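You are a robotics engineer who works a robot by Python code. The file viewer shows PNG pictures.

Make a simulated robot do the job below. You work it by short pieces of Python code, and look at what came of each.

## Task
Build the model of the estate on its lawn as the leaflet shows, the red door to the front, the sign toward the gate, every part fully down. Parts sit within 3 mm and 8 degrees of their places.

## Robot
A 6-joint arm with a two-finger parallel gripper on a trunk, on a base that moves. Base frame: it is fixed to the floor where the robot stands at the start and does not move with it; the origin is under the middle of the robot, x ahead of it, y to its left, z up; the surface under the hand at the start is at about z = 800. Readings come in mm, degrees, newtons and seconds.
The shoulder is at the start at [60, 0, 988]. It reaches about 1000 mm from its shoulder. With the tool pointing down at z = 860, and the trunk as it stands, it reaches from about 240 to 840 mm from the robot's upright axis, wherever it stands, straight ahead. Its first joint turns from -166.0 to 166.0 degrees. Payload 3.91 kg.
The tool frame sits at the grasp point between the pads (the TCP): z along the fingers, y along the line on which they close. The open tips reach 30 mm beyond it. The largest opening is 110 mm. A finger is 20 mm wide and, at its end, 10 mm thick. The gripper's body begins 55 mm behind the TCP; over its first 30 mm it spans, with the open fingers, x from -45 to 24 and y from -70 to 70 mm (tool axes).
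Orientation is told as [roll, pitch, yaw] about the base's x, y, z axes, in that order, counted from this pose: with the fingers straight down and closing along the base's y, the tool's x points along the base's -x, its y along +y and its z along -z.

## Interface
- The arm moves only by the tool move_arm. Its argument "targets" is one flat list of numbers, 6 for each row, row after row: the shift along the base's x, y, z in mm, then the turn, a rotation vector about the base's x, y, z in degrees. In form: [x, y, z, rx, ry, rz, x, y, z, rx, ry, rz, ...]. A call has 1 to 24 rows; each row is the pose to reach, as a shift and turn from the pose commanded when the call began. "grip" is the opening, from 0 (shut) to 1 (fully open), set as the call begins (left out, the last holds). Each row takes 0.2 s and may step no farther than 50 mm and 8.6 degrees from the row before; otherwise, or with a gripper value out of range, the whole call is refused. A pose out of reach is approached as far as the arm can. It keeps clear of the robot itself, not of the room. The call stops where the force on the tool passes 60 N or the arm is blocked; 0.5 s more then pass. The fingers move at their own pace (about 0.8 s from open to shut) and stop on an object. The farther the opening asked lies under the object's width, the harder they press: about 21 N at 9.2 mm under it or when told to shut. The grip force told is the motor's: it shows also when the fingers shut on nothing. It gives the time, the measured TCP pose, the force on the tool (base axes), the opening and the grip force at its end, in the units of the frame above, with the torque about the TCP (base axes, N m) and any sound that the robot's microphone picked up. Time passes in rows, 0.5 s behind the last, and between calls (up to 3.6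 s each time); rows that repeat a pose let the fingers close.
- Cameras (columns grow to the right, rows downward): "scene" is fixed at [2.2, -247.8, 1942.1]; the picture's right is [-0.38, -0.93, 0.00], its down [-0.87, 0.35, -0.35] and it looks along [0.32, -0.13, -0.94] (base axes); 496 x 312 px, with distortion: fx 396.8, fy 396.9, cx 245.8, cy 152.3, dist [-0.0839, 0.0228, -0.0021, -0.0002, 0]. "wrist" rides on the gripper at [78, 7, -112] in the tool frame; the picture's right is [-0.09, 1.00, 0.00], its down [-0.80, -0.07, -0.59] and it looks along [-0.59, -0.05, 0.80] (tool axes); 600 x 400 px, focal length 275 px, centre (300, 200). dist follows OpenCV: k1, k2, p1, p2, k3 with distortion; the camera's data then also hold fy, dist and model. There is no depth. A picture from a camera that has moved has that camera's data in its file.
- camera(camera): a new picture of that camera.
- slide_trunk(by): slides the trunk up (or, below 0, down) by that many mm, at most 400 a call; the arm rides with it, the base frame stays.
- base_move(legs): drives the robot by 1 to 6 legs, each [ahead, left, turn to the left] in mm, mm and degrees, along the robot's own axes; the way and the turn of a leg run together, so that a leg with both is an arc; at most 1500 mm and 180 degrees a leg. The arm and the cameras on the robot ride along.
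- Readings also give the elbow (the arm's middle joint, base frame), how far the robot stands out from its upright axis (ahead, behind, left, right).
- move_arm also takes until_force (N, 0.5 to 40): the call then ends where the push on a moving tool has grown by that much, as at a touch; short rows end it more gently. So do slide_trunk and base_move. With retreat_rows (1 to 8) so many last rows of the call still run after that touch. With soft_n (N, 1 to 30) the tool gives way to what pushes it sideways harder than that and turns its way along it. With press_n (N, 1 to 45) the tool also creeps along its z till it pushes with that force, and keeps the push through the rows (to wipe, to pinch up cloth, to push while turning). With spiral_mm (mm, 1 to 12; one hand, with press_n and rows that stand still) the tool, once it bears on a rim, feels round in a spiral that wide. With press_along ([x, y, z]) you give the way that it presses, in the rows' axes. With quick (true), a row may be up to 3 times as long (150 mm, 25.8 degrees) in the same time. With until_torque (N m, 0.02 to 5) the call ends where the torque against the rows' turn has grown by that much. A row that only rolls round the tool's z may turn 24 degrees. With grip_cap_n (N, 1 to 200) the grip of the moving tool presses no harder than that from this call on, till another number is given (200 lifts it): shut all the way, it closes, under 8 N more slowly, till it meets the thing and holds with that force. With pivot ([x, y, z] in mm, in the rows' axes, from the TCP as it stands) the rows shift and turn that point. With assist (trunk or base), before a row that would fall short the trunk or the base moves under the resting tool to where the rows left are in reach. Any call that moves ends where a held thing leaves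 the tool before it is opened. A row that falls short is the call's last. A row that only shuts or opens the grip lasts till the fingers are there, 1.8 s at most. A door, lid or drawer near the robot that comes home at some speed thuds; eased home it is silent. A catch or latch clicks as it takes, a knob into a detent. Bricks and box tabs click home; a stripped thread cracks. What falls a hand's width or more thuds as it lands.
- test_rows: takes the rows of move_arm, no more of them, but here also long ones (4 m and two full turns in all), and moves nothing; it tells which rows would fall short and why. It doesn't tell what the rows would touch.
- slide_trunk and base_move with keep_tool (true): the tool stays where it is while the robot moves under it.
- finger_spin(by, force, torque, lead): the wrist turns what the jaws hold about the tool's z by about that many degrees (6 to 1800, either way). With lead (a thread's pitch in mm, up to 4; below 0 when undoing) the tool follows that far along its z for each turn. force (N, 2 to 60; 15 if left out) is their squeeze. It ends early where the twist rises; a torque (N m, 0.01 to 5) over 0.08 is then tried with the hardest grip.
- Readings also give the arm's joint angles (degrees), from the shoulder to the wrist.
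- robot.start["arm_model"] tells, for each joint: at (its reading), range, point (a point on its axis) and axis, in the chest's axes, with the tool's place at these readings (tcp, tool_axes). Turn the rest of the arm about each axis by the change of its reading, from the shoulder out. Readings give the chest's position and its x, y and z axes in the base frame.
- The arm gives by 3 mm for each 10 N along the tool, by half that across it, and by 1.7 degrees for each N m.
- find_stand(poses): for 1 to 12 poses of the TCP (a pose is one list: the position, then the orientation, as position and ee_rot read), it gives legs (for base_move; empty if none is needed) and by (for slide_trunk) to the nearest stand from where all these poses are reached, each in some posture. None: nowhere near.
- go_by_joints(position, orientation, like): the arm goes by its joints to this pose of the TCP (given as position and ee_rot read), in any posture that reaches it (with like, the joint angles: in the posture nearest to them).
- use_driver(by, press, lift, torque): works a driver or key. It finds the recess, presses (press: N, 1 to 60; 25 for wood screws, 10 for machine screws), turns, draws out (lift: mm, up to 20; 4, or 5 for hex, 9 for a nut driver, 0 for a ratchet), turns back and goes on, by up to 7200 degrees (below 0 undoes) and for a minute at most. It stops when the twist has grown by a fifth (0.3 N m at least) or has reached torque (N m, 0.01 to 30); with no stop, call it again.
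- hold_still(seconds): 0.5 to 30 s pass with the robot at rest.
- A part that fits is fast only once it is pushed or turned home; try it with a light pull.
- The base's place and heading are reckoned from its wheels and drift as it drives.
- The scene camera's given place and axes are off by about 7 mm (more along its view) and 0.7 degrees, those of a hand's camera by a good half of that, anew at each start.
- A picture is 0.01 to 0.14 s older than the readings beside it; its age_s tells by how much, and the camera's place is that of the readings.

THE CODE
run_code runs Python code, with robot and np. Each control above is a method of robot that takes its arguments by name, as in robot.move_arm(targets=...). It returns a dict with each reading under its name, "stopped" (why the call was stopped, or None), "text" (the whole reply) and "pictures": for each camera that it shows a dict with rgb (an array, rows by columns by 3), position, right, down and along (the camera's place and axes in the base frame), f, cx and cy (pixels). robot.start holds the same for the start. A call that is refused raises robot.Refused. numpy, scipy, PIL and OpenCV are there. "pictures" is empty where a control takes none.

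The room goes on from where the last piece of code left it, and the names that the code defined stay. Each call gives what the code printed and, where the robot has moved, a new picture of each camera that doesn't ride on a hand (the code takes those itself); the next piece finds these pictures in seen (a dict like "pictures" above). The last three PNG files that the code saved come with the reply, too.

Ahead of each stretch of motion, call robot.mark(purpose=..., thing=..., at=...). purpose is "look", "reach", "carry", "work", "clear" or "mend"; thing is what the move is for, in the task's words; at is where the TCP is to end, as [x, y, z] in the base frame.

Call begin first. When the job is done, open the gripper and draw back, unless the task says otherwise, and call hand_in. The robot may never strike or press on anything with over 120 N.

Request:
begin()

```text
The code runs in /workdir/runs/start0.
clock: 0.0
position: [392.2, -124.6, 1145.1]
ee_rot: [0.0, -0.1, 0.0]
ft_force: [-0.5, -0.5, -0.3]
torque: [0.0, 0.01, -0.03]
finger_gap: 110.0
gripper_force: 0.0
joint angles: [9.9, 5.4, 0.0, 87.6, 0.0, 87.0, -9.9]
elbow: [51.5, 3.5, 1421.0]
trunk travel left (down, up): [-403.0, 137.0]
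robot x, y, heading: [4.6, -0.6, 0.3]
stands out: [440.0, 280.0, 280.0, 280.0]
chest position: [0.3, -0.8, 987.8]
chest axes: [[1.0, 0.0, -0.0002], [0.0, 1.0, 0.0002], [0.0002, -0.0002, 1.0]]
at 0 s; pictures: scene
```

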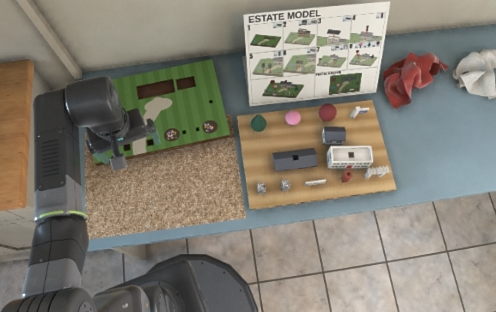

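```python
from PIL import Image
import cv2, json
s=robot.start
for k,v in s.items():
    if k!='pictures': print(k, v)
for k,p in s['pictures'].items():
    print(k,{a:b for a,b in p.items() if a!='rgb'})
r=robot.camera(camera='wrist')
p=r['pictures']['wrist']
print({a:b for a,b in p.items() if a!='rgb'})
Image.fromarray(p['rgb']).resize((1200,800),Image.LANCZOS).save('w0.png')
sc=s['pictures']['scene']['rgb']
Image.fromarray(sc).resize((496*3,312*3),Image.LANCZOS).save('s0.png')
```

```text
stopped None
text clock: 0.0
position: [392.2, -124.6, 1145.1]
ee_rot: [0.0, -0.1, 0.0]
ft_force: [-0.5, -0.5, -0.3]
torque: [0.0, 0.01, -0.03]
finger_gap: 110.0
gripper_force: 0.0
joint angles: [9.9, 5.4, 0.0, 87.6, 0.0, 87.0, -9.9]
elbow: [51.5, 3.5, 1421.0]
trunk travel left (down, up): [-403.0, 137.0]
robot x, y, heading: [4.6, -0.6, 0.3]
stands out: [440.0, 280.0, 280.0, 280.0]
chest position: [0.3, -0.8, 987.8]
chest axes: [[1.0, 0.0, -0.0002], [0.0, 1.0, 0.0002], [0.0002, -0.0002, 1.0]]
clock 0.0
position [392.2, -124.6, 1145.1]
ee_rot [0.0, -0.1, 0.0]
ft_force [-0.5, -0.5, -0.3]
torque [0.0, 0.01, -0.03]
finger_gap 110.0
gripper_force 0.0
joint angles [9.9, 5.4, 0.0, 87.6, 0.0, 87.0, -9.9]
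elbow [51.5, 3.5, 1421.0]
trunk travel left (down, up) [-403.0, 137.0]
robot x, y, heading [4.6, -0.6, 0.3]
stands out [440.0, 280.0, 280.0, 280.0]
chest position [0.3, -0.8, 987.8]
chest axes [[1.0, 0.0, -0.0002], [0.0, 1.0, 0.0002], [0.0002, -0.0002, 1.0]]
arm_model {'at': [9.88, 5.39, 0.0, 87.63, 0.0, 86.98, -9.88], 'range': [[-164.0, 164.0], [-84.0, 118.0], [0.0, 0.0], [2.0, 152.0], [-164.0, 164.0], [-115.0, 115.0], [-172.0, 172.0]], 'point': [[59.8, 0.2, -179.9], [59.8, 0.2, 0.1], [71.7, -1.8, 128.6], [50.4, 1.9, 432.9], [161.2, -17.4, 376.9], [390.8, -123.4, 364.1], [390.9, -123.5, 294.1]], 'axis': [[0.0002, -0.0002, -1.0], [0.1716, 0.9852, -0.0002], [0.0, 0.0, 0.0], [0.1716, 0.9852, -0.0002], [0.9838, -0.1714, -0.0525], [0.1716, 0.9852, -0.0002], [0.0001, -0.0003, -1.0]], 'slides': [False, False, False, False, False, False, False], 'tcp': [390.9, -123.5, 159.1], 'tool_axes': [[-1.0, -0.0001, -0.0001], [-0.0001, 1.0, -0.0003], [0.0001, -0.0003, -1.0]]}
scene {'position': array([   2.2, -247.8, 1942.1]), 'right': array([-0.3755, -0.9268,  0.    ]), 'down': array([-0.8691,  0.352 , -0.3475]), 'along': array([ 0.3221, -0.1305, -0.9377]), 'f': 396.8, 'cx': 245.8, 'cy': 152.3, 'fy': 396.9, 'dist': array([-0.0839,  0.0228, -0.0021, -0.0002,  0.    ]), 'model': 'radial', 'age_s': 0.018}
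wrist {'position': array([ 312.2, -116.3, 1256.3]), 'right': array([8.690e-02, 9.962e-01, 7.000e-04]), 'down': array([ 0.8016, -0.0703,  0.5937]), 'along': array([ 0.5915, -0.0511, -0.8047]), 'f': 275.1, 'cx': 300.0, 'cy': 200.0, 'age_s': 0.045}
{'position': array([ 312.2, -116.3, 1256.3]), 'right': array([8.690e-02, 9.962e-01, 7.000e-04]), 'down': array([ 0.8016, -0.0703,  0.5937]), 'along': array([ 0.5915, -0.0511, -0.8047]), 'f': 275.1, 'cx': 300.0, 'cy': 200.0, 'age_s': 0.045}
at 0 s; pictures: w0.png, s0.png
```

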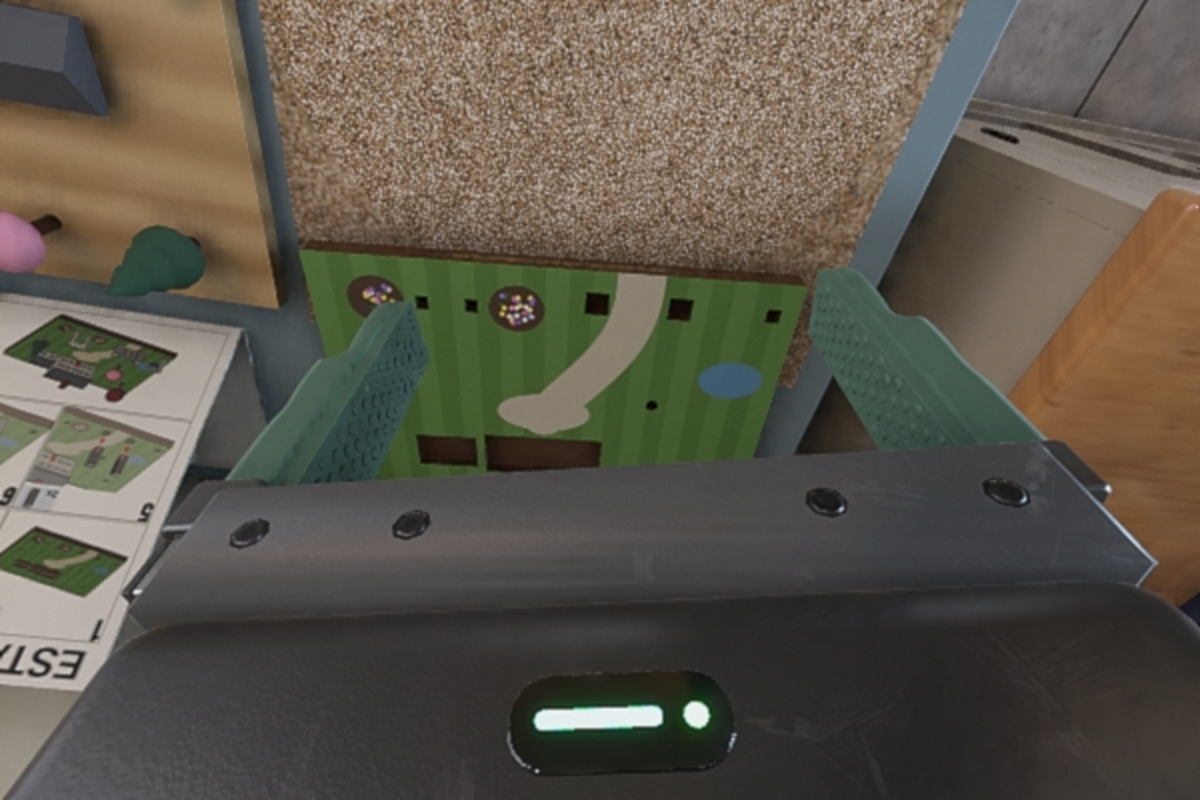

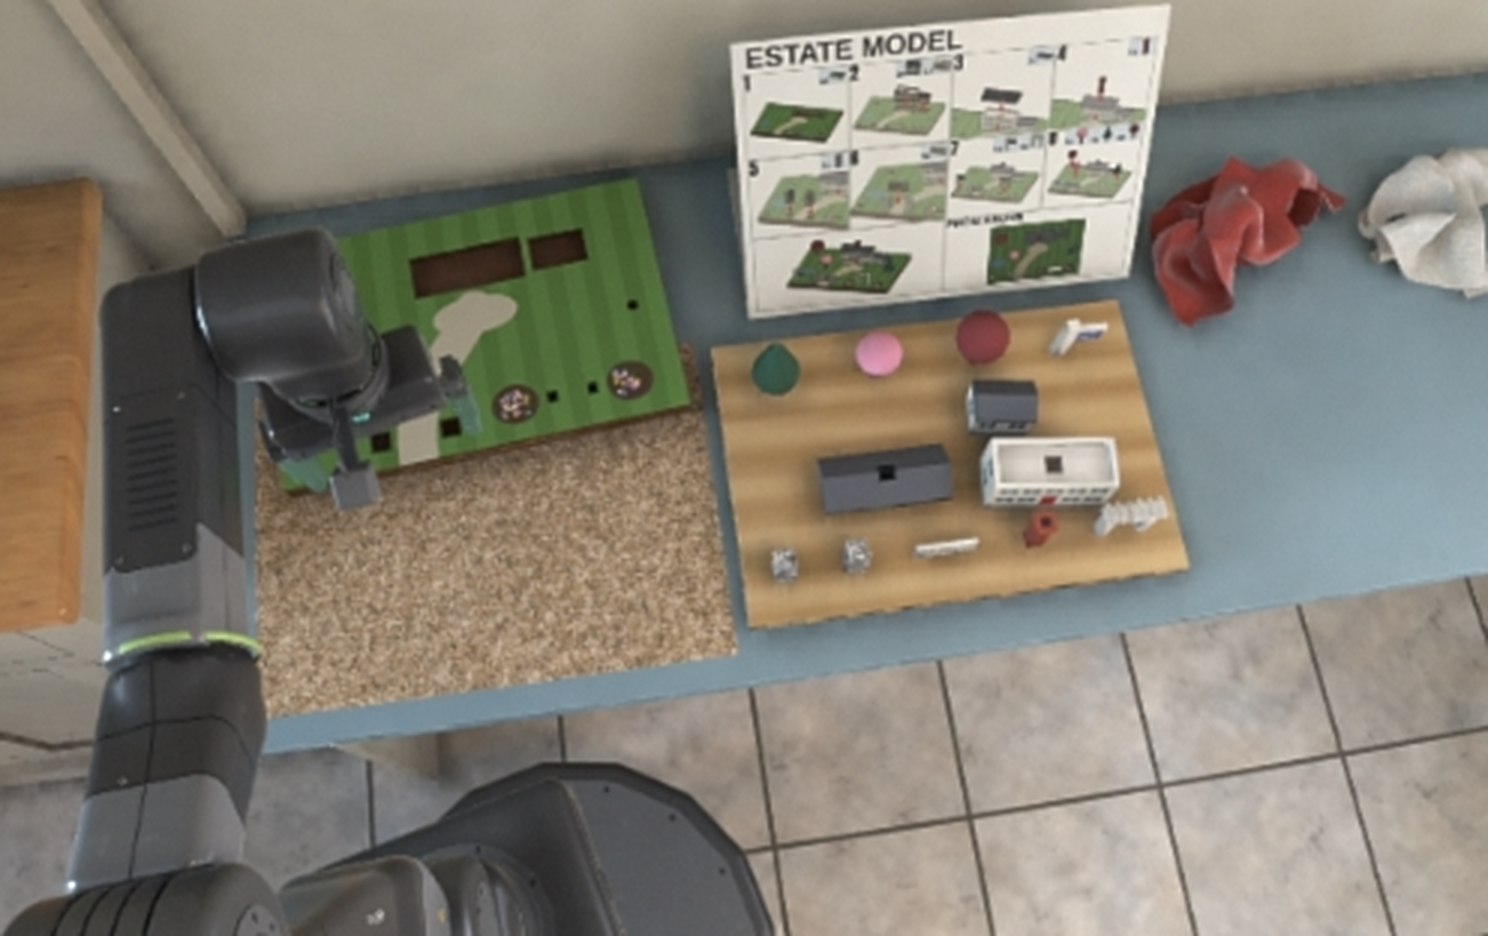

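```python
from scipy.spatial.transform import Rotation as Rot
def ray(p,u,v):
    if 'dist' in p and p.get('dist') is not None:
        K=np.array([[p['f'],0,p['cx']],[0,p.get('fy',p['f']),p['cy']],[0,0,1]])
        x,y=cv2.undistortPoints(np.array([[[u,v]]],float),K,np.array(p['dist'],float))[0,0]
    else:
        x=(u-p['cx'])/p['f']; y=(v-p['cy'])/p['f']
    d=x*np.array(p['right'])+y*np.array(p['down'])+np.array(p['along'])
    return np.array(p['position'],float), d/np.linalg.norm(d)
def onz(p,u,v,z):
    o,d=ray(p,u,v); return o+d*(z-o[2])/d[2]
def proj(p,P):
    P=np.atleast_2d(np.array(P,float))-np.array(p['position'])
    x=P@p['right']/(P@p['along']); y=P@p['down']/(P@p['along'])
    if 'dist' in p:
        k1,k2,p1,p2,k3=p['dist']; r2=x*x+y*y; f=1+k1*r2+k2*r2*r2+k3*r2**3
        x,y=x*f+2*p1*x*y+p2*(r2+2*x*x), y*f+p1*(r2+2*y*y)+2*p2*x*y
    return np.stack([p['f']*x+p['cx'],p.get('fy',p['f'])*y+p['cy']],1)
def tri(obs):
    A=np.zeros((3,3));b=np.zeros(3)
    for p,u,v in obs:
        o,d=ray(p,u,v);M=np.eye(3)-np.outer(d,d);A+=M;b+=M@o
    X=np.linalg.solve(A,b)
    return X,[np.round(proj(p,X)[0]-[u,v],1) for p,u,v in obs]
def crop(p,u0,v0,u1,v1,k,name,grid=10,rot=False,gamma=1):
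    rgb=p['rgb'] if isinstance(p,dict) else p
    im=rgb[v0:v1,u0:u1]
    if gamma!=1: im=(255*(im/255.)**gamma).astype(np.uint8)
    im=cv2.resize(im,None,fx=k,fy=k,interpolation=cv2.INTER_CUBIC)
    im=np.ascontiguousarray(im)
    if grid:
        for u in range((u0//grid+1)*grid,u1,grid):
            x=int((u-u0+0.5)*k); cv2.line(im,(x,0),(x,8),(255,255,0),1); cv2.putText(im,str(u),(x-12,20),0,0.38,(255,255,0),1)
        for v in range((v0//grid+1)*grid,v1,grid):
            y=int((v-v0+0.5)*k); cv2.line(im,(0,y),(8,y),(255,255,0),1); cv2.putText(im,str(v),(10,y+4),0,0.38,(255,255,0),1)
    if rot: im=im[::-1,::-1]
    Image.fromarray(im).save(name)
np.set_printoptions(precision=1,suppress=True,linewidth=150)
S0=s['pictures']['scene'];W0=p
def s3(u,v): return ((u+.5)/3-.5,(v+.5)/3-.5)
def w2(u,v): return ((u+.5)/2-.5,(v+.5)/2-.5)
for n,a,b in [('pillarR',(451,427),(597,303)),('pillarL',(380,442),(680,309)),('f1',(552,397),(471,305)),('f2',(592,387),(421,302)),('corner',(690,403),(301,250))]:
    print(n,tri([(S0,*s3(*a)),(W0,*w2(*b))]))
print('tray corner',tri([(S0,*s3(712,349)),(W0,*w2(277,306))]))
for n,a in dict(green=(775,370),pink=(879,353),red=(983,336),sign=(1070,335),wing=(1003,405),house=(1052,468),roof=(885,478),p1=(784,563),p2=(856,555),gate=(946,547),chim=(1040,528),fence=(1132,515)).items():
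    print(n,onz(S0,*s3(*a),840))
for a in [(712,349),(1116,300),(1189,567),(750,627),(750,317),(1130,277),(270,750),(1487,570),(250,215),(1487,70)]:
    print(a,onz(S0,*s3(*a),805))
crop(S0,238,0,398,110,9,'a.png',grid=0)
crop(S0,232,95,402,215,8,'b.png')
```

```text
pillarR (array([ 552. , -140.3,  770.2]), [array([ 0., -0.]), array([-0.,  0.])])
pillarL (array([587.4, -56.1, 725.1]), [array([-0.5, -0.3]), array([-0.6, -0.6])])
f1 (array([ 526.6, -251.7,  806.9]), [array([0.1, 0.2]), array([0. , 0.3])])
f2 (array([ 518.4, -293.8,  811.9]), [array([0.2, 0.4]), array([0.1, 0.8])])
corner (array([ 463.6, -381.3,  810.8]), [array([0.1, 0.5]), array([0.1, 1.1])])
tray corner (array([ 513.3, -425.6,  808.1]), [array([0.2, 0.6]), array([0.2, 1.1])])
green [ 455.  -471.3  840. ]
pink [ 432.7 -577.3  840. ]
red [ 410.1 -685.   840. ]
sign [ 377.4 -769.8  840. ]
wing [ 333.2 -669.7  840. ]
house [ 254.1 -684.9  840. ]
roof [ 307.1 -526.8  840. ]
p1 [ 265.  -401.4  840. ]
p2 [ 246.2 -468.5  840. ]
gate [ 220.7 -552.2  840. ]
chim [ 203.2 -645.5  840. ]
fence [ 180.5 -735.9  840. ]
(712, 349) [ 516.7 -426.2  805. ]
(1116, 300) [ 407.9 -852.9  805. ]
(1189, 567) [ 116. -779.  805.]
(750, 627) [ 226.4 -350.8  805. ]
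(750, 317) [ 536.6 -477.6  805. ]
(1130, 277) [ 427. -881.  805.]
(270, 750) [285.1 117.5 805. ]
(1487, 570) [   -6.5 -1065.1   805. ]
(250, 215) [867.   -7.3 805. ]
(1487, 70) [  514.8 -1432.6   805. ]
at 0 s; pictures: a.png, b.png
```

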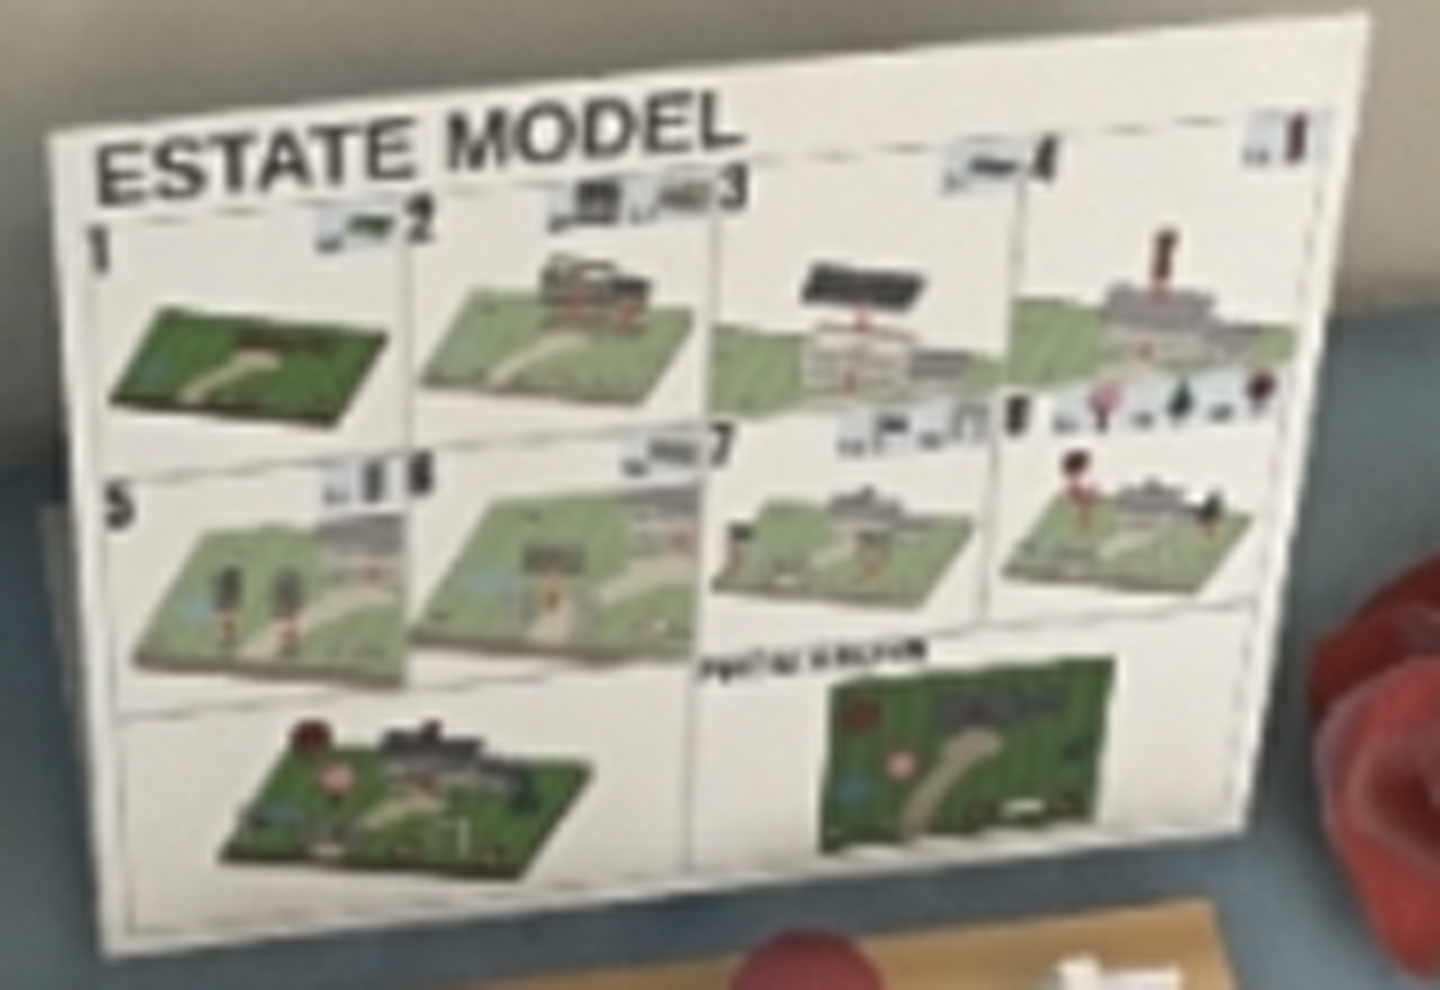

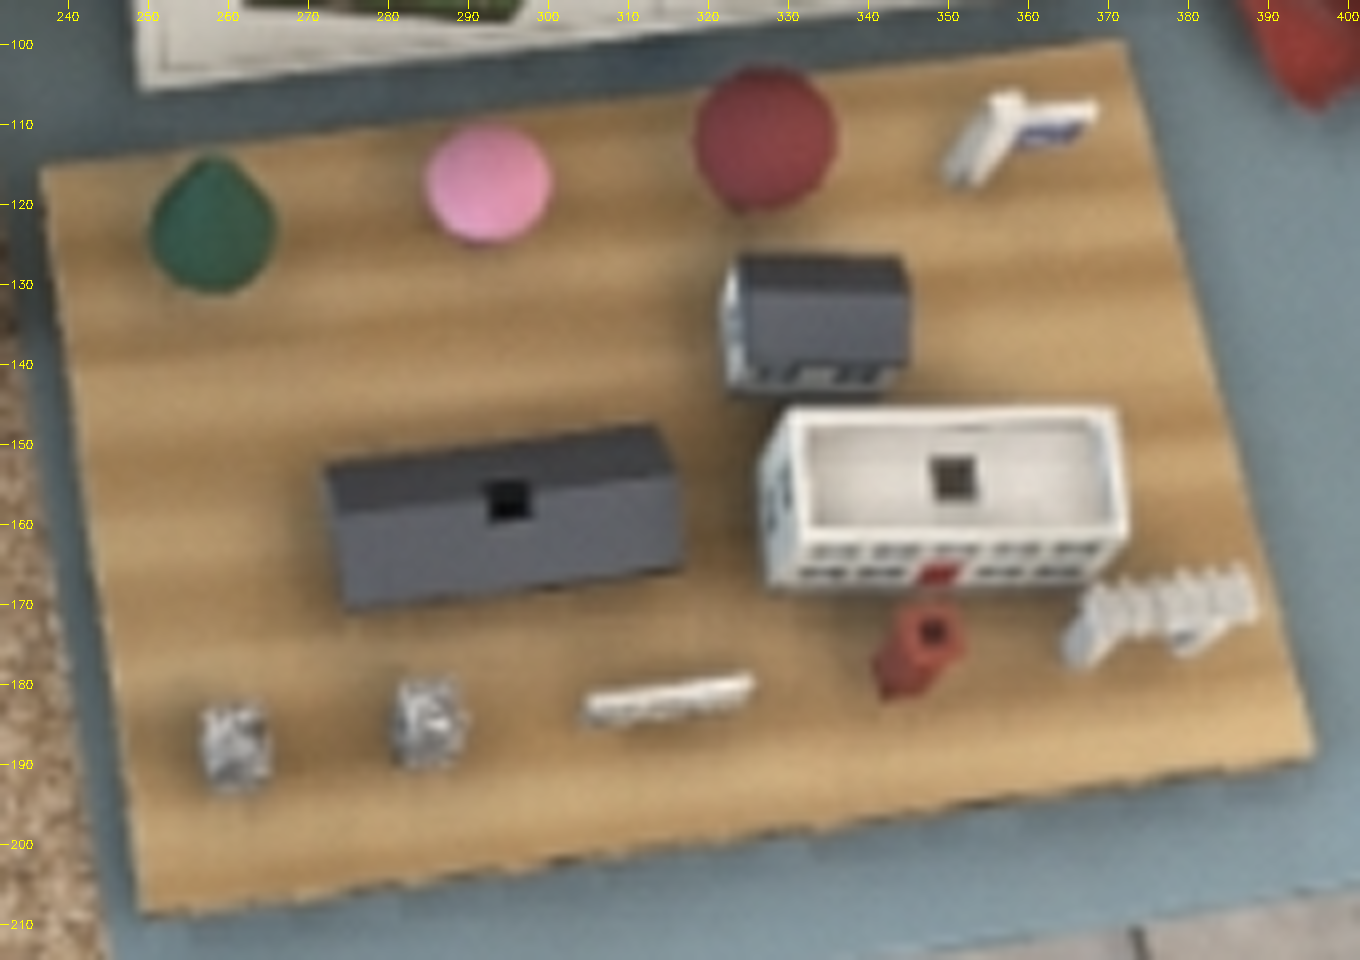

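```python
for z in [880,920,950,980,1000]:
    a=onz(S0,*s3(731,44),z);b=onz(S0,*s3(1170,5),z); print(z,a,b,np.linalg.norm(a-b),np.linalg.norm(a-onz(S0,*s3(750,317),802)))
for n,a in dict(FR=(690,403),BR=(637,179),FL=(283,490),h1=(411,260),h2=(520,238),h3=(525,275),h4=(415,298),tree=(632,304)).items(): print(n,onz(S0,*s3(*a),820))
for n,a in dict(FR=(301,250),FL=(805,284),sign=(773,316),pink=(651,405),pl=(680,309),pr=(597,303),f1=(471,305),f2=(421,302)).items(): print(n,onz(W0,*w2(*a),820))
poses=[[370,-765,860,0,0,-14],[370,-765,960,0,0,-14],[770,-60,870,0,0,-18],[770,-60,960,0,0,-18],[265,-400,840,0,0,-14],[180,-735,850,0,0,76]]
print(robot.find_stand(poses=poses)['text'])
```

```text
880 [ 820.8 -570.6  880. ] [  690.2 -1055.    880. ] 501.6438816546171 307.6175165349552
920 [ 790.  -558.5  920. ] [  664.3 -1024.6   920. ] 482.75135245192 289.6184483772837
950 [ 766.9 -549.4  950. ] [  644.8 -1001.8   950. ] 468.5819555498969 281.7058094302733
980 [ 743.7 -540.2  980. ] [ 625.4 -979.   980. ] 454.41255864787405 279.05756620230164
1000 [ 728.3 -534.2 1000. ] [ 612.4 -963.8 1000. ] 444.9662940465254 280.3026388723288
FR [ 461.7 -380.6  820. ]
BR [ 734.3 -423.4  820. ]
FL [527.5  34.2 820. ]
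h1 [ 731.3 -161.7  820. ]
h2 [ 712.1 -279.8  820. ]
h3 [ 666.7 -270.6  820. ]
h4 [ 685.2 -152.7  820. ]
tree [ 590.6 -364.8  820. ]
FR [ 458.7 -375.2  820. ]
FL [525.2  40.4 820. ]
sign [553.6  16.2 820. ]
pink [642.8 -94.6 820. ]
pl [539.6 -65.8 820. ]
pr [ 527.4 -137.9  820. ]
f1 [ 519.8 -247.7  820. ]
f2 [ 513.1 -290.4  820. ]
legs: [[75.0, -225.0, 0.0]]
by: -100.0
at 0 s; pictures: scene
```

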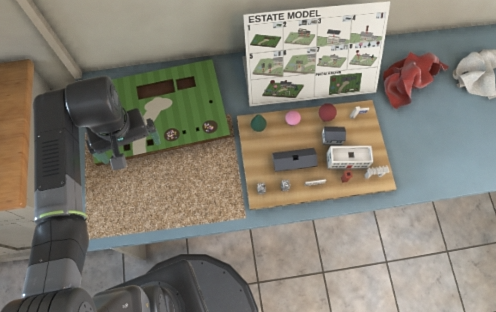

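```python
PICS={}
def snap(name,save=True):
    r=robot.camera(camera='wrist'); p=dict(r['pictures']['wrist'])
    p['tcp']=np.array(r['position']) if 'position' in r else None
    p['rot']=np.array(r['ee_rot']) if 'ee_rot' in r else None
    p['gap']=r.get('finger_gap')
    PICS[name]=p
    if save: Image.fromarray(p['rgb']).resize((1200,800),Image.LANCZOS).save(name+'.png')
    return p
robot.mark(purpose='reach',thing='the parts on the tray',at=[367,-295,1145])
r=robot.base_move(legs=[[-25,-170,0]])
print(r['text'])
W1=snap('w1'); print({a:b for a,b in W1.items() if a!='rgb'})
```

```text
clock: 1.8
position: [365.4, -292.1, 1146.5]
ee_rot: [0.1, 0.0, -0.2]
ft_force: [-0.3, -0.1, -0.7]
torque: [-0.02, -0.02, -0.02]
finger_gap: 110.0
gripper_force: 0.1
joint angles: [9.9, 5.4, 0.0, 87.6, 0.0, 87.0, -9.9]
elbow: [24.0, -165.3, 1420.5]
trunk travel left (down, up): [-403.0, 137.0]
robot x, y, heading: [-23.3, -168.1, 0.1]
stands out: [440.0, 280.0, 280.0, 280.0]
chest position: [-24.3, -166.0, 988.7]
chest axes: [[1.0, -0.003, -0.0002], [0.003, 1.0, 0.0004], [0.0002, -0.0004, 1.0]]
{'position': array([ 287.9, -284.1, 1255.5]), 'right': array([0.1, 1. , 0. ]), 'down': array([ 0.8, -0.1,  0.6]), 'along': array([ 0.6, -0.1, -0.8]), 'f': 275.1, 'cx': 300.0, 'cy': 200.0, 'age_s': 0.04, 'tcp': None, 'rot': None, 'gap': None}
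at 2 s; pictures: scene, w1.png
```

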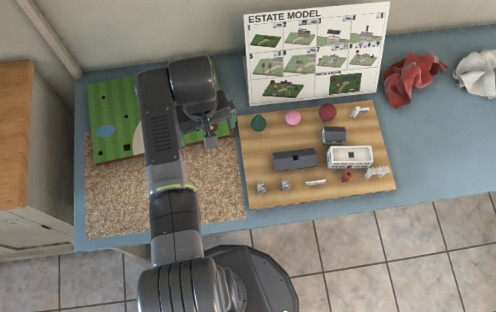

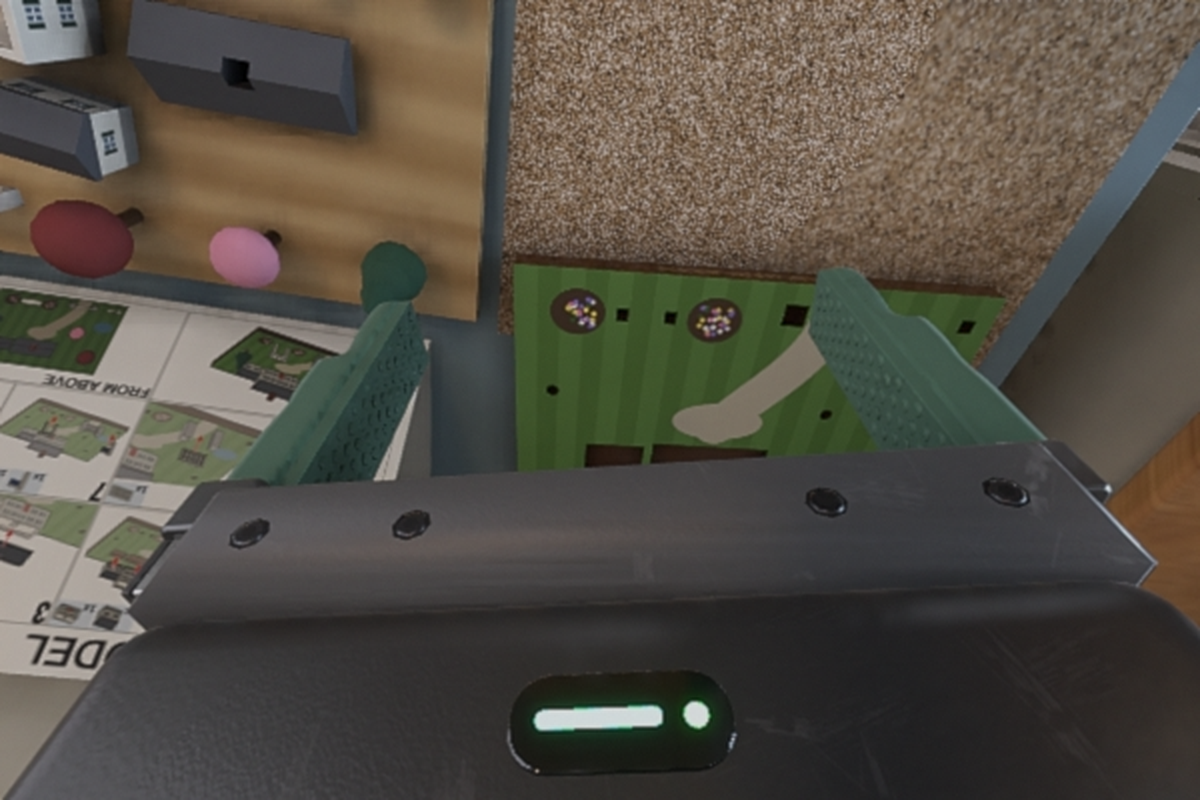

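```python
S1=seen['scene']
R0=np.diag([-1.,1,-1])
def RPY(r,p,y): return Rot.from_euler('xyz',[r,p,y],degrees=True)
CMD={'p':np.array([366.,-291.5,1146.]),'R':RPY(0,0,-0.2)}
LOG=[]
W0['cmd']=(np.array([391.3,-124.,1146.]),RPY(0,0,0)); PICS['w0']=W0
W1['cmd']=(CMD['p'].copy(),CMD['R'])
def snap(name,save=True):
    r=robot.camera(camera='wrist'); p=dict(r['pictures']['wrist'])
    p['cmd']=(CMD['p'].copy(),CMD['R']); p['last']=LOG[-1] if LOG else None
    PICS[name]=p
    if save: Image.fromarray(p['rgb']).resize((1200,800),Image.LANCZOS).save(name+'.png')
    return p
from scipy.spatial.transform import Slerp
from scipy.ndimage import gaussian_filter1d
def plan(wps,v=42,w=7.5,blend=15,ease=True):
    P=[CMD['p']]+[np.array(a,float) for a,b in wps]
    Rs=[CMD['R']]
    for a,b in wps: Rs.append(Rs[-1] if b is None else (b if isinstance(b,Rot) else RPY(*b)))
    L=[max(np.linalg.norm(P[i+1]-P[i])/v,np.degrees((Rs[i+1]*Rs[i].inv()).magnitude())/w,1e-3) for i in range(len(wps))]
    T=np.r_[0,np.cumsum(L)]
    t=np.linspace(0,T[-1],1001)
    pp=np.stack([np.interp(t,T,[q[k] for q in P]) for k in range(3)],1)
    rv=(Slerp(T,Rot.concatenate(Rs))(np.clip(t,0,T[-1]))*Rs[0].inv()).as_rotvec(degrees=True)
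    X=np.c_[pp-P[0],rv]
    if len(wps)>1 and blend:
        sg=blend/v/T[-1]*1000; n=min(int(4*sg)+1,1000)
        E=np.r_[2*X[0]-X[n:0:-1],X,2*X[-1]-X[-2:-n-2:-1]]
        X=gaussian_filter1d(E,sg,axis=0,mode='nearest')[n:n+1001]
        X[-1]=np.r_[pp[-1]-P[0],rv[-1]]
    N=int(np.ceil(T[-1]+(1.5 if ease else 0)))
    tt=np.linspace(0,N,2001); ta=min(1.5,N/2)
    vel=np.minimum(1,np.minimum(tt,N-tt)/ta) if ease else np.ones_like(tt)
    c=np.cumsum(vel); c=(c-c[0])/(c[-1]-c[0])
    u=np.interp(np.arange(1,N+1),tt,c)*1000
    rows=np.stack([np.interp(u,np.arange(1001),X[:,k]) for k in range(6)],1)
    return rows,P[-1],Rs[-1]
def brief(r):
    print('t',r['clock'],'pos',r['position'],'rot',r['ee_rot'],'F',r['ft_force'],'T',r['torque'],'gap',r['finger_gap'],'gf',r['gripper_force'],'stopped',r['stopped'])
    known=('clock','position','ee_rot','ft_force','torque','finger_gap','gripper_force','joint angles','elbow','trunk travel','robot x','stands out','chest ')
    for l in r['text'].split('\n'):
        if not l.startswith(known): print('   >',l)
def go(wps,v=42,w=7.5,blend=15,ease=True,hold=0,test=False,**kw):
    rows,P,R=plan(wps,v,w,blend,ease)
    if hold: rows=np.r_[rows,np.repeat(rows[-1:],hold,0)]
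    if test:
        print(len(rows),robot.test_rows(targets=[float(x) for x in rows.ravel()])['text']); return
    assert len(rows)<=24,len(rows)
    r=robot.move_arm(targets=[round(float(x),3) for x in rows.ravel()],**kw)
    if r['stopped']:
        CMD['p']=np.array(r['position'],float); CMD['R']=RPY(*r['ee_rot']); print('!! stopped; CMD from reading')
    else: CMD['p']=P.copy(); CMD['R']=R
    LOG.append(dict(cmd=CMD['p'].copy(),R=CMD['R'],pos=np.array(r['position']),rot=np.array(r['ee_rot']),q=r['joint angles'],chest=r['chest position'],stopped=r['stopped'],trunk=r['trunk travel left (down, up)'],gap=r['finger_gap']))
    brief(r); print('   cmd',CMD['p'],CMD['R'].as_euler('xyz',degrees=True),'q',r['joint angles'],'trunk',r['trunk travel left (down, up)'])
    return r
CAMOFF=np.array([78.,7,-112])
def tcp_for_cam(c,R): return np.array(c)-R.as_matrix()@R0@CAMOFF
R=RPY(0,-18,-12); P=tcp_for_cam([375,-640,1120],R); print(P)
robot.mark(purpose='look',thing='the leaflet',at=[float(x) for x in P])
r=go([(P,R)])
print(list(r['pictures'].keys()))
W2=snap('w2',False)
Image.fromarray(W2['rgb'][:260][::-1,::-1]).resize((1800,780),Image.LANCZOS).save('a.png')
```

```text
[ 480.  -669.5 1037.6]
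t 5.3 pos [478.9, -670.0, 1038.3] rot [0.2, -17.8, -12.1] F [0.4, -0.1, -0.8] T [0.04, 0.0, 0.0] gap 110.0 gf 0.1 stopped None
   > joints allow a turn about the tool's z of: [200.0, -130.0]
   cmd [ 480.  -669.5 1037.6] [  0. -18. -12.] q [45.8, 44.3, 0.0, 51.1, 10.6, 69.9, -36.4] trunk [-403.0, 137.0]
[]
at 5 s; pictures: scene, a.png
```

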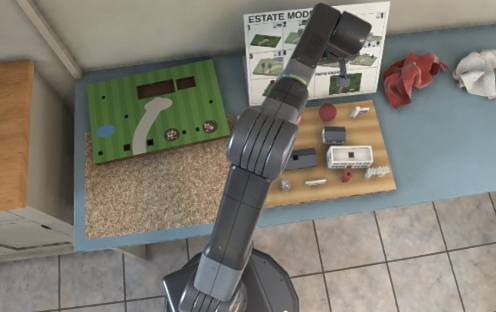

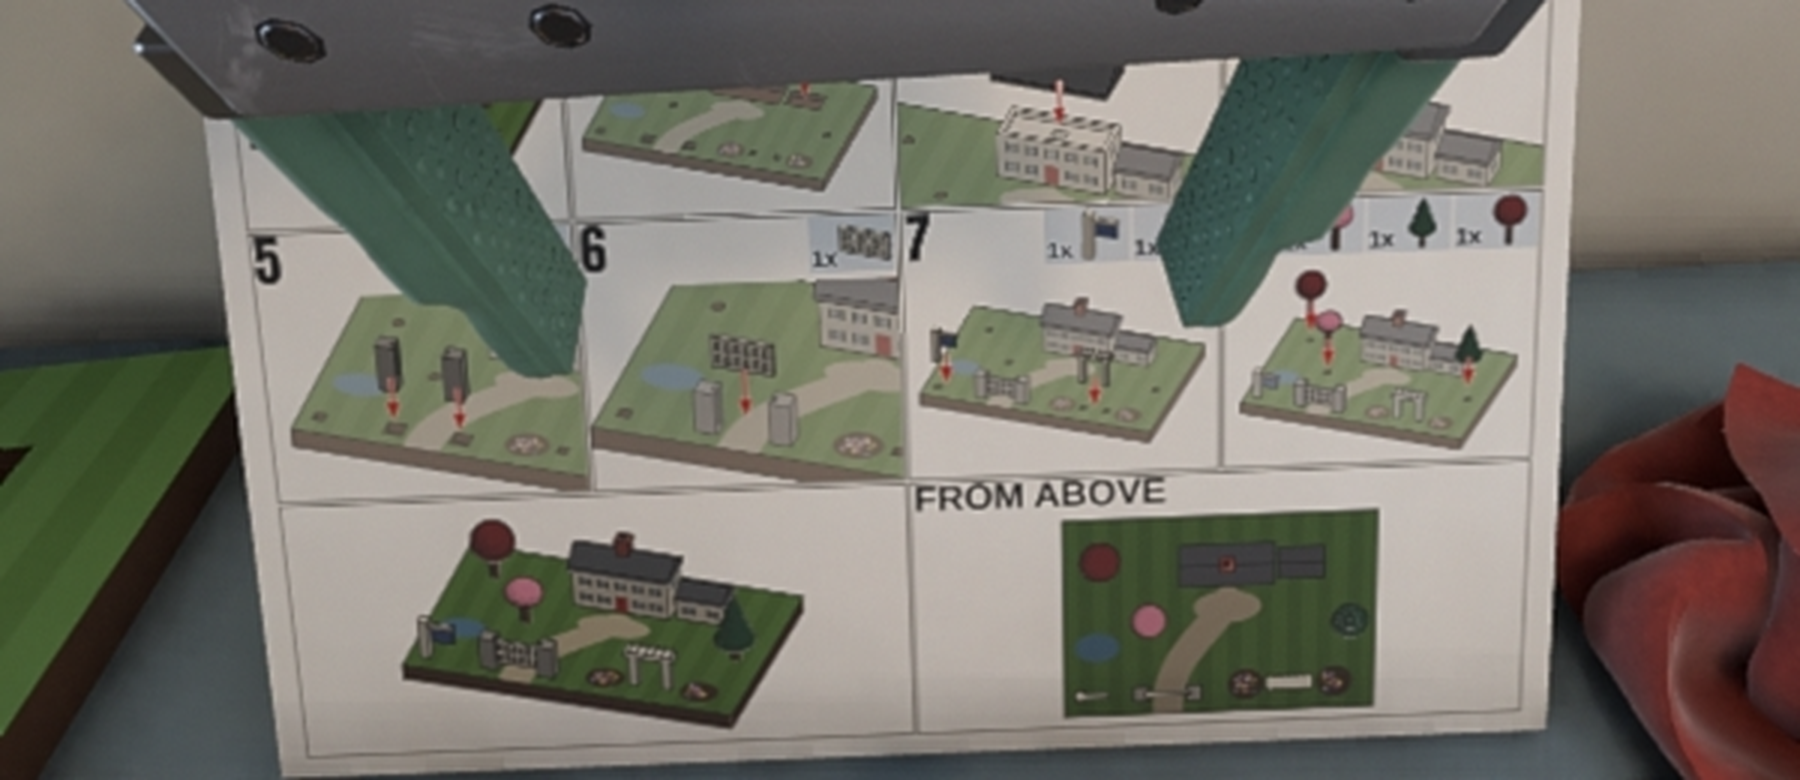

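```python
S2=seen['scene']
ims=[robot.camera(camera='wrist')['pictures']['wrist']['rgb'].astype(float) for i in range(4)]
print(np.std(ims[0]-ims[1]))
m=np.mean(ims,0).astype(np.uint8)[:260][::-1,::-1]
crop(m,85,70,305,170,7,'a.png',grid=0,gamma=0.8)
crop(m,125,165,275,250,10,'b.png',grid=0,gamma=0.7)
crop(m,300,65,520,245,6,'c.png',grid=0,gamma=0.7)
```

```text
1.3174843543058352
at 5 s; pictures: a.png, b.png, c.png
```

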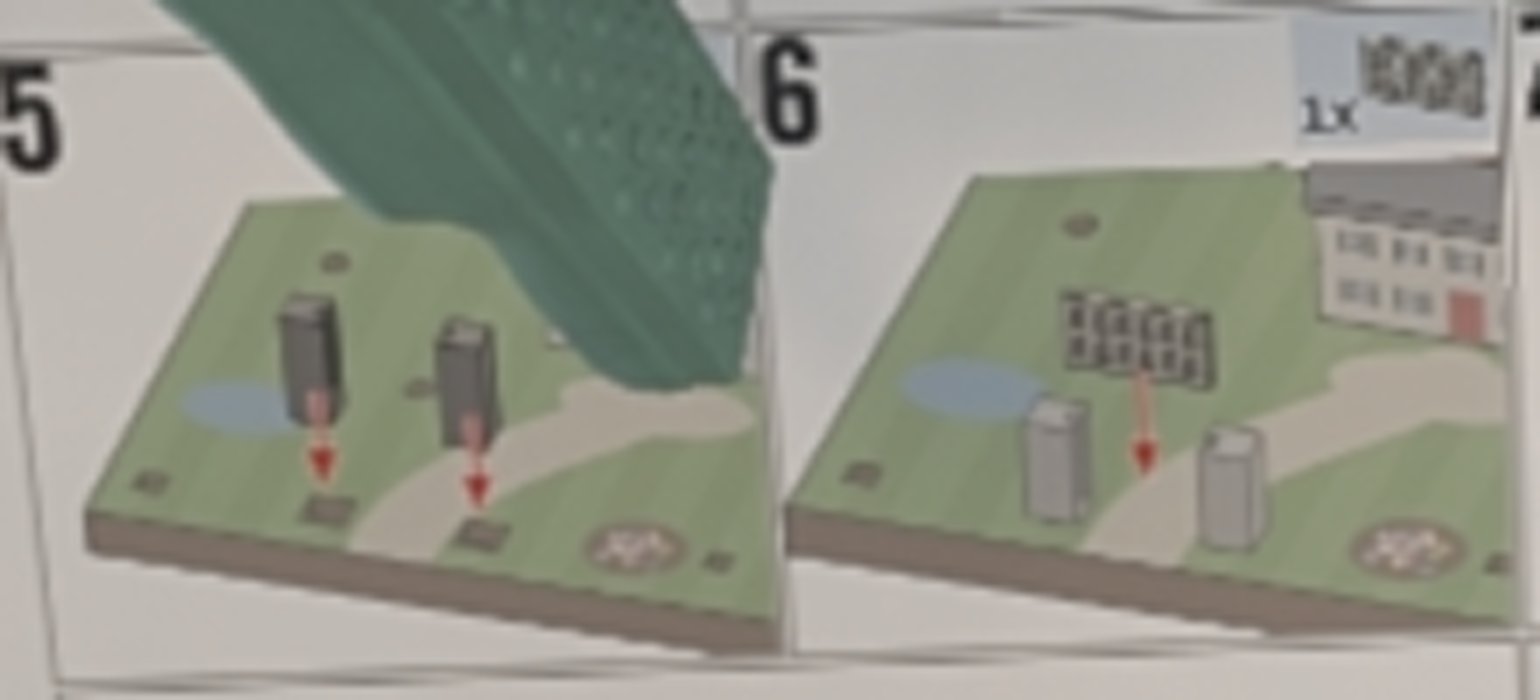

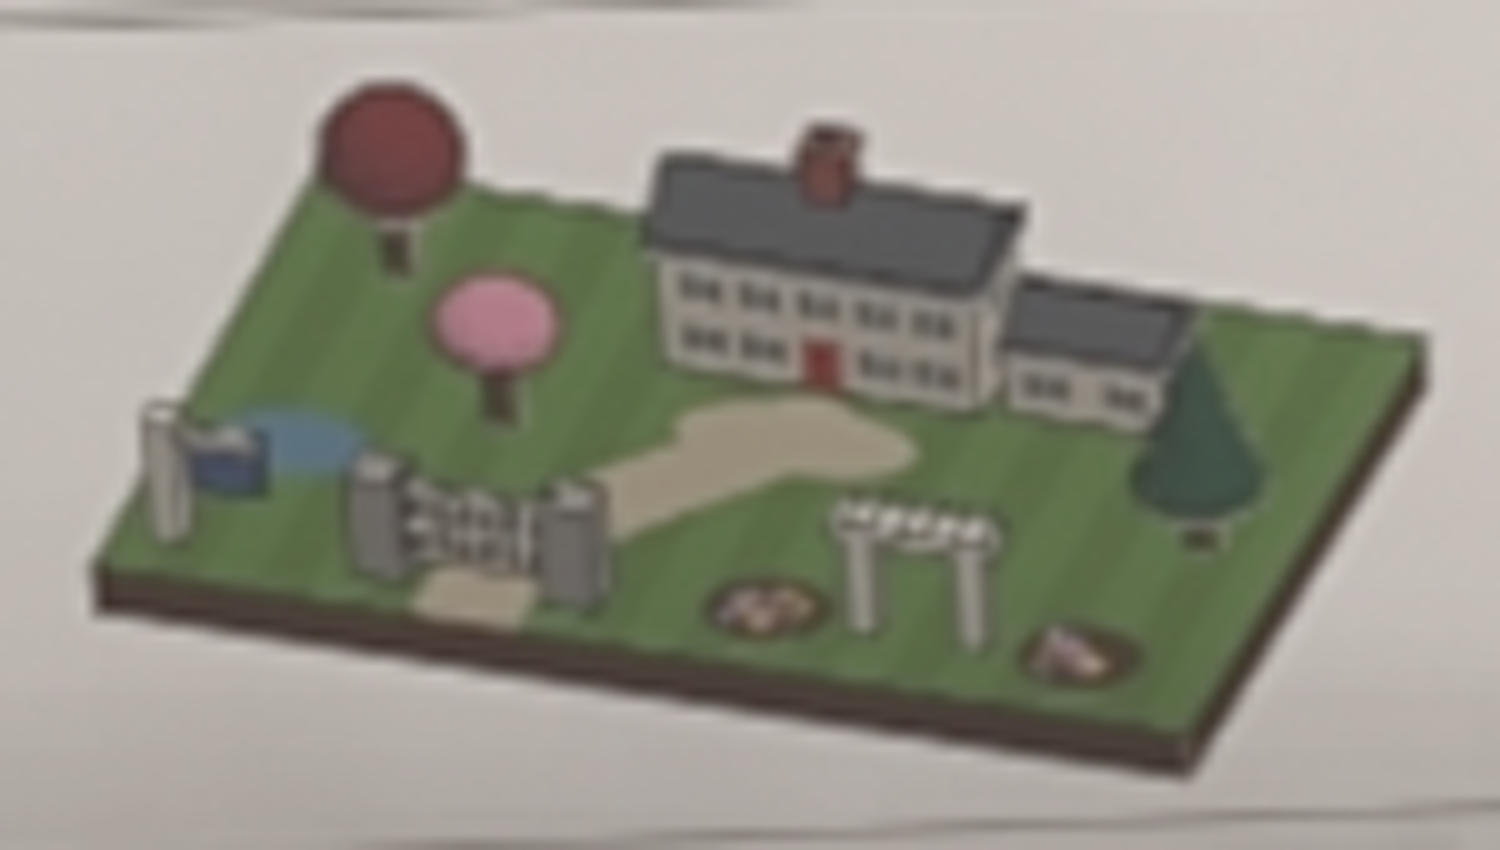

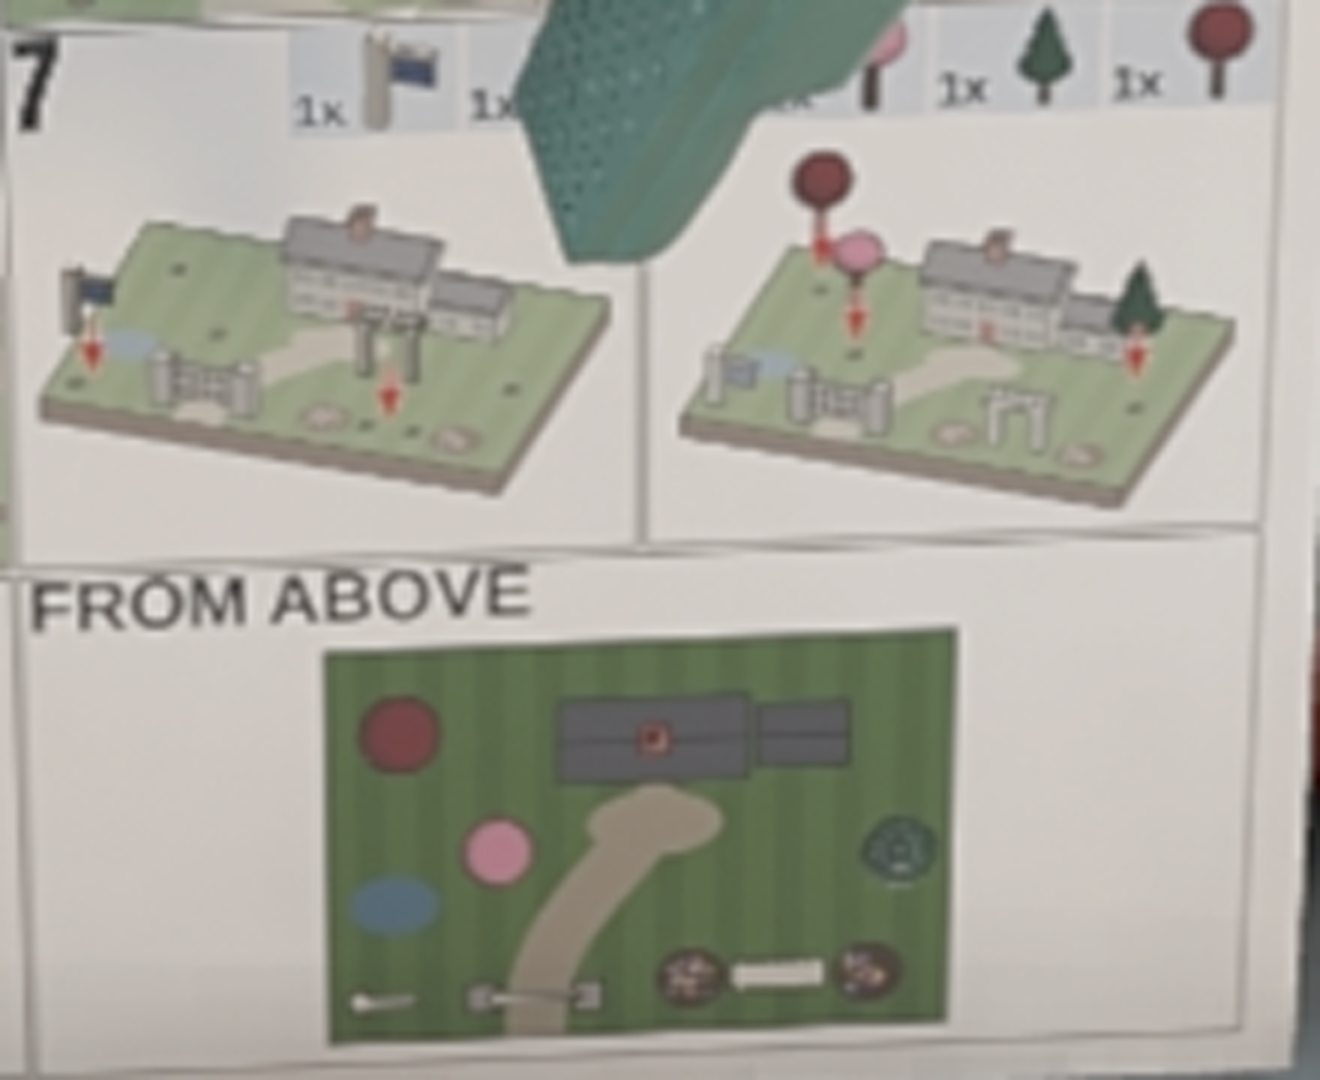

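```python
np.set_printoptions(precision=2,suppress=True,linewidth=150)
for n in ['w0','w1','w2']:
    p=PICS[n];P,R=p['cmd'];T=R.as_matrix()@R0
    print(n,T.T@(p['position']-P),np.round(T.T@p['right']*100,2),np.round(T.T@p['down']*100,2),np.round(T.T@p['along']*100,2))
p=W0
rr=np.array([-0.087,0.9962,0]);aa=np.array([-0.5915,-0.0517,0.8047]);aa/=np.linalg.norm(aa);rr-=aa*(rr@aa);rr/=np.linalg.norm(rr);dd=np.cross(aa,rr)
CT=dict(position=CAMOFF,right=rr,down=dd,along=aa,f=275.1,cx=300.,cy=200.)
def overlay(p,segs,u0,v0,u1,v1,k,name,cam=None,gamma=0.7,pts=None,grid=10):
    cam=cam or p
    crop(p,u0,v0,u1,v1,k,name,grid=grid,gamma=gamma)
    im=np.array(Image.open(name))
    for a,b in segs:
        q=(proj(cam,[a,b])-[u0,v0]+0.5)*k-0.5
        cv2.line(im,tuple(np.round(q[0]*16).astype(int)),tuple(np.round(q[1]*16).astype(int)),(255,0,255),1,cv2.LINE_AA,4)
    if pts is not None:
        for q in (proj(cam,pts)-[u0,v0]+0.5)*k-0.5: cv2.circle(im,tuple(np.round(q).astype(int)),3,(0,255,255),1)
    Image.fromarray(im).save(name)
def box(c,sz,yaw=0):
    Rz=RPY(0,0,yaw).as_matrix();V={}
    for i in (-1,1):
        for j in (-1,1):
            for k in (-1,1): V[i,j,k]=np.array(c,float)+Rz@(np.array([i,j,k])*np.array(sz)/2)
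    return [(V[a],V[b]) for a in V for b in V if a<b and sum(x!=y for x,y in zip(a,b))==1]
segs=box([0,60,-10],[20,10,80])+box([0,-60,-10],[20,10,80])
overlay(W2,segs,90,110,250,260,7,'a.png',cam=CT)
overlay(W2,segs,380,100,540,250,7,'b.png',cam=CT)
crop(S2,80,50,240,175,8,'c.png')
```

```text
w0 [  79.1    7.7 -110.3] [-8.69 99.62 -0.07] [-80.16  -7.03 -59.37] [-59.15  -5.11  80.47]
w1 [  78.13    7.13 -109.5 ] [-8.74 99.62 -0.07] [-80.14  -7.08 -59.4 ] [-59.18  -5.14  80.45]
w2 [  76.97    6.45 -111.14] [-8.89 99.6  -0.21] [-80.22  -7.29 -59.26] [-59.04  -5.09  80.56]
at 5 s; pictures: a.png, b.png, c.png
```

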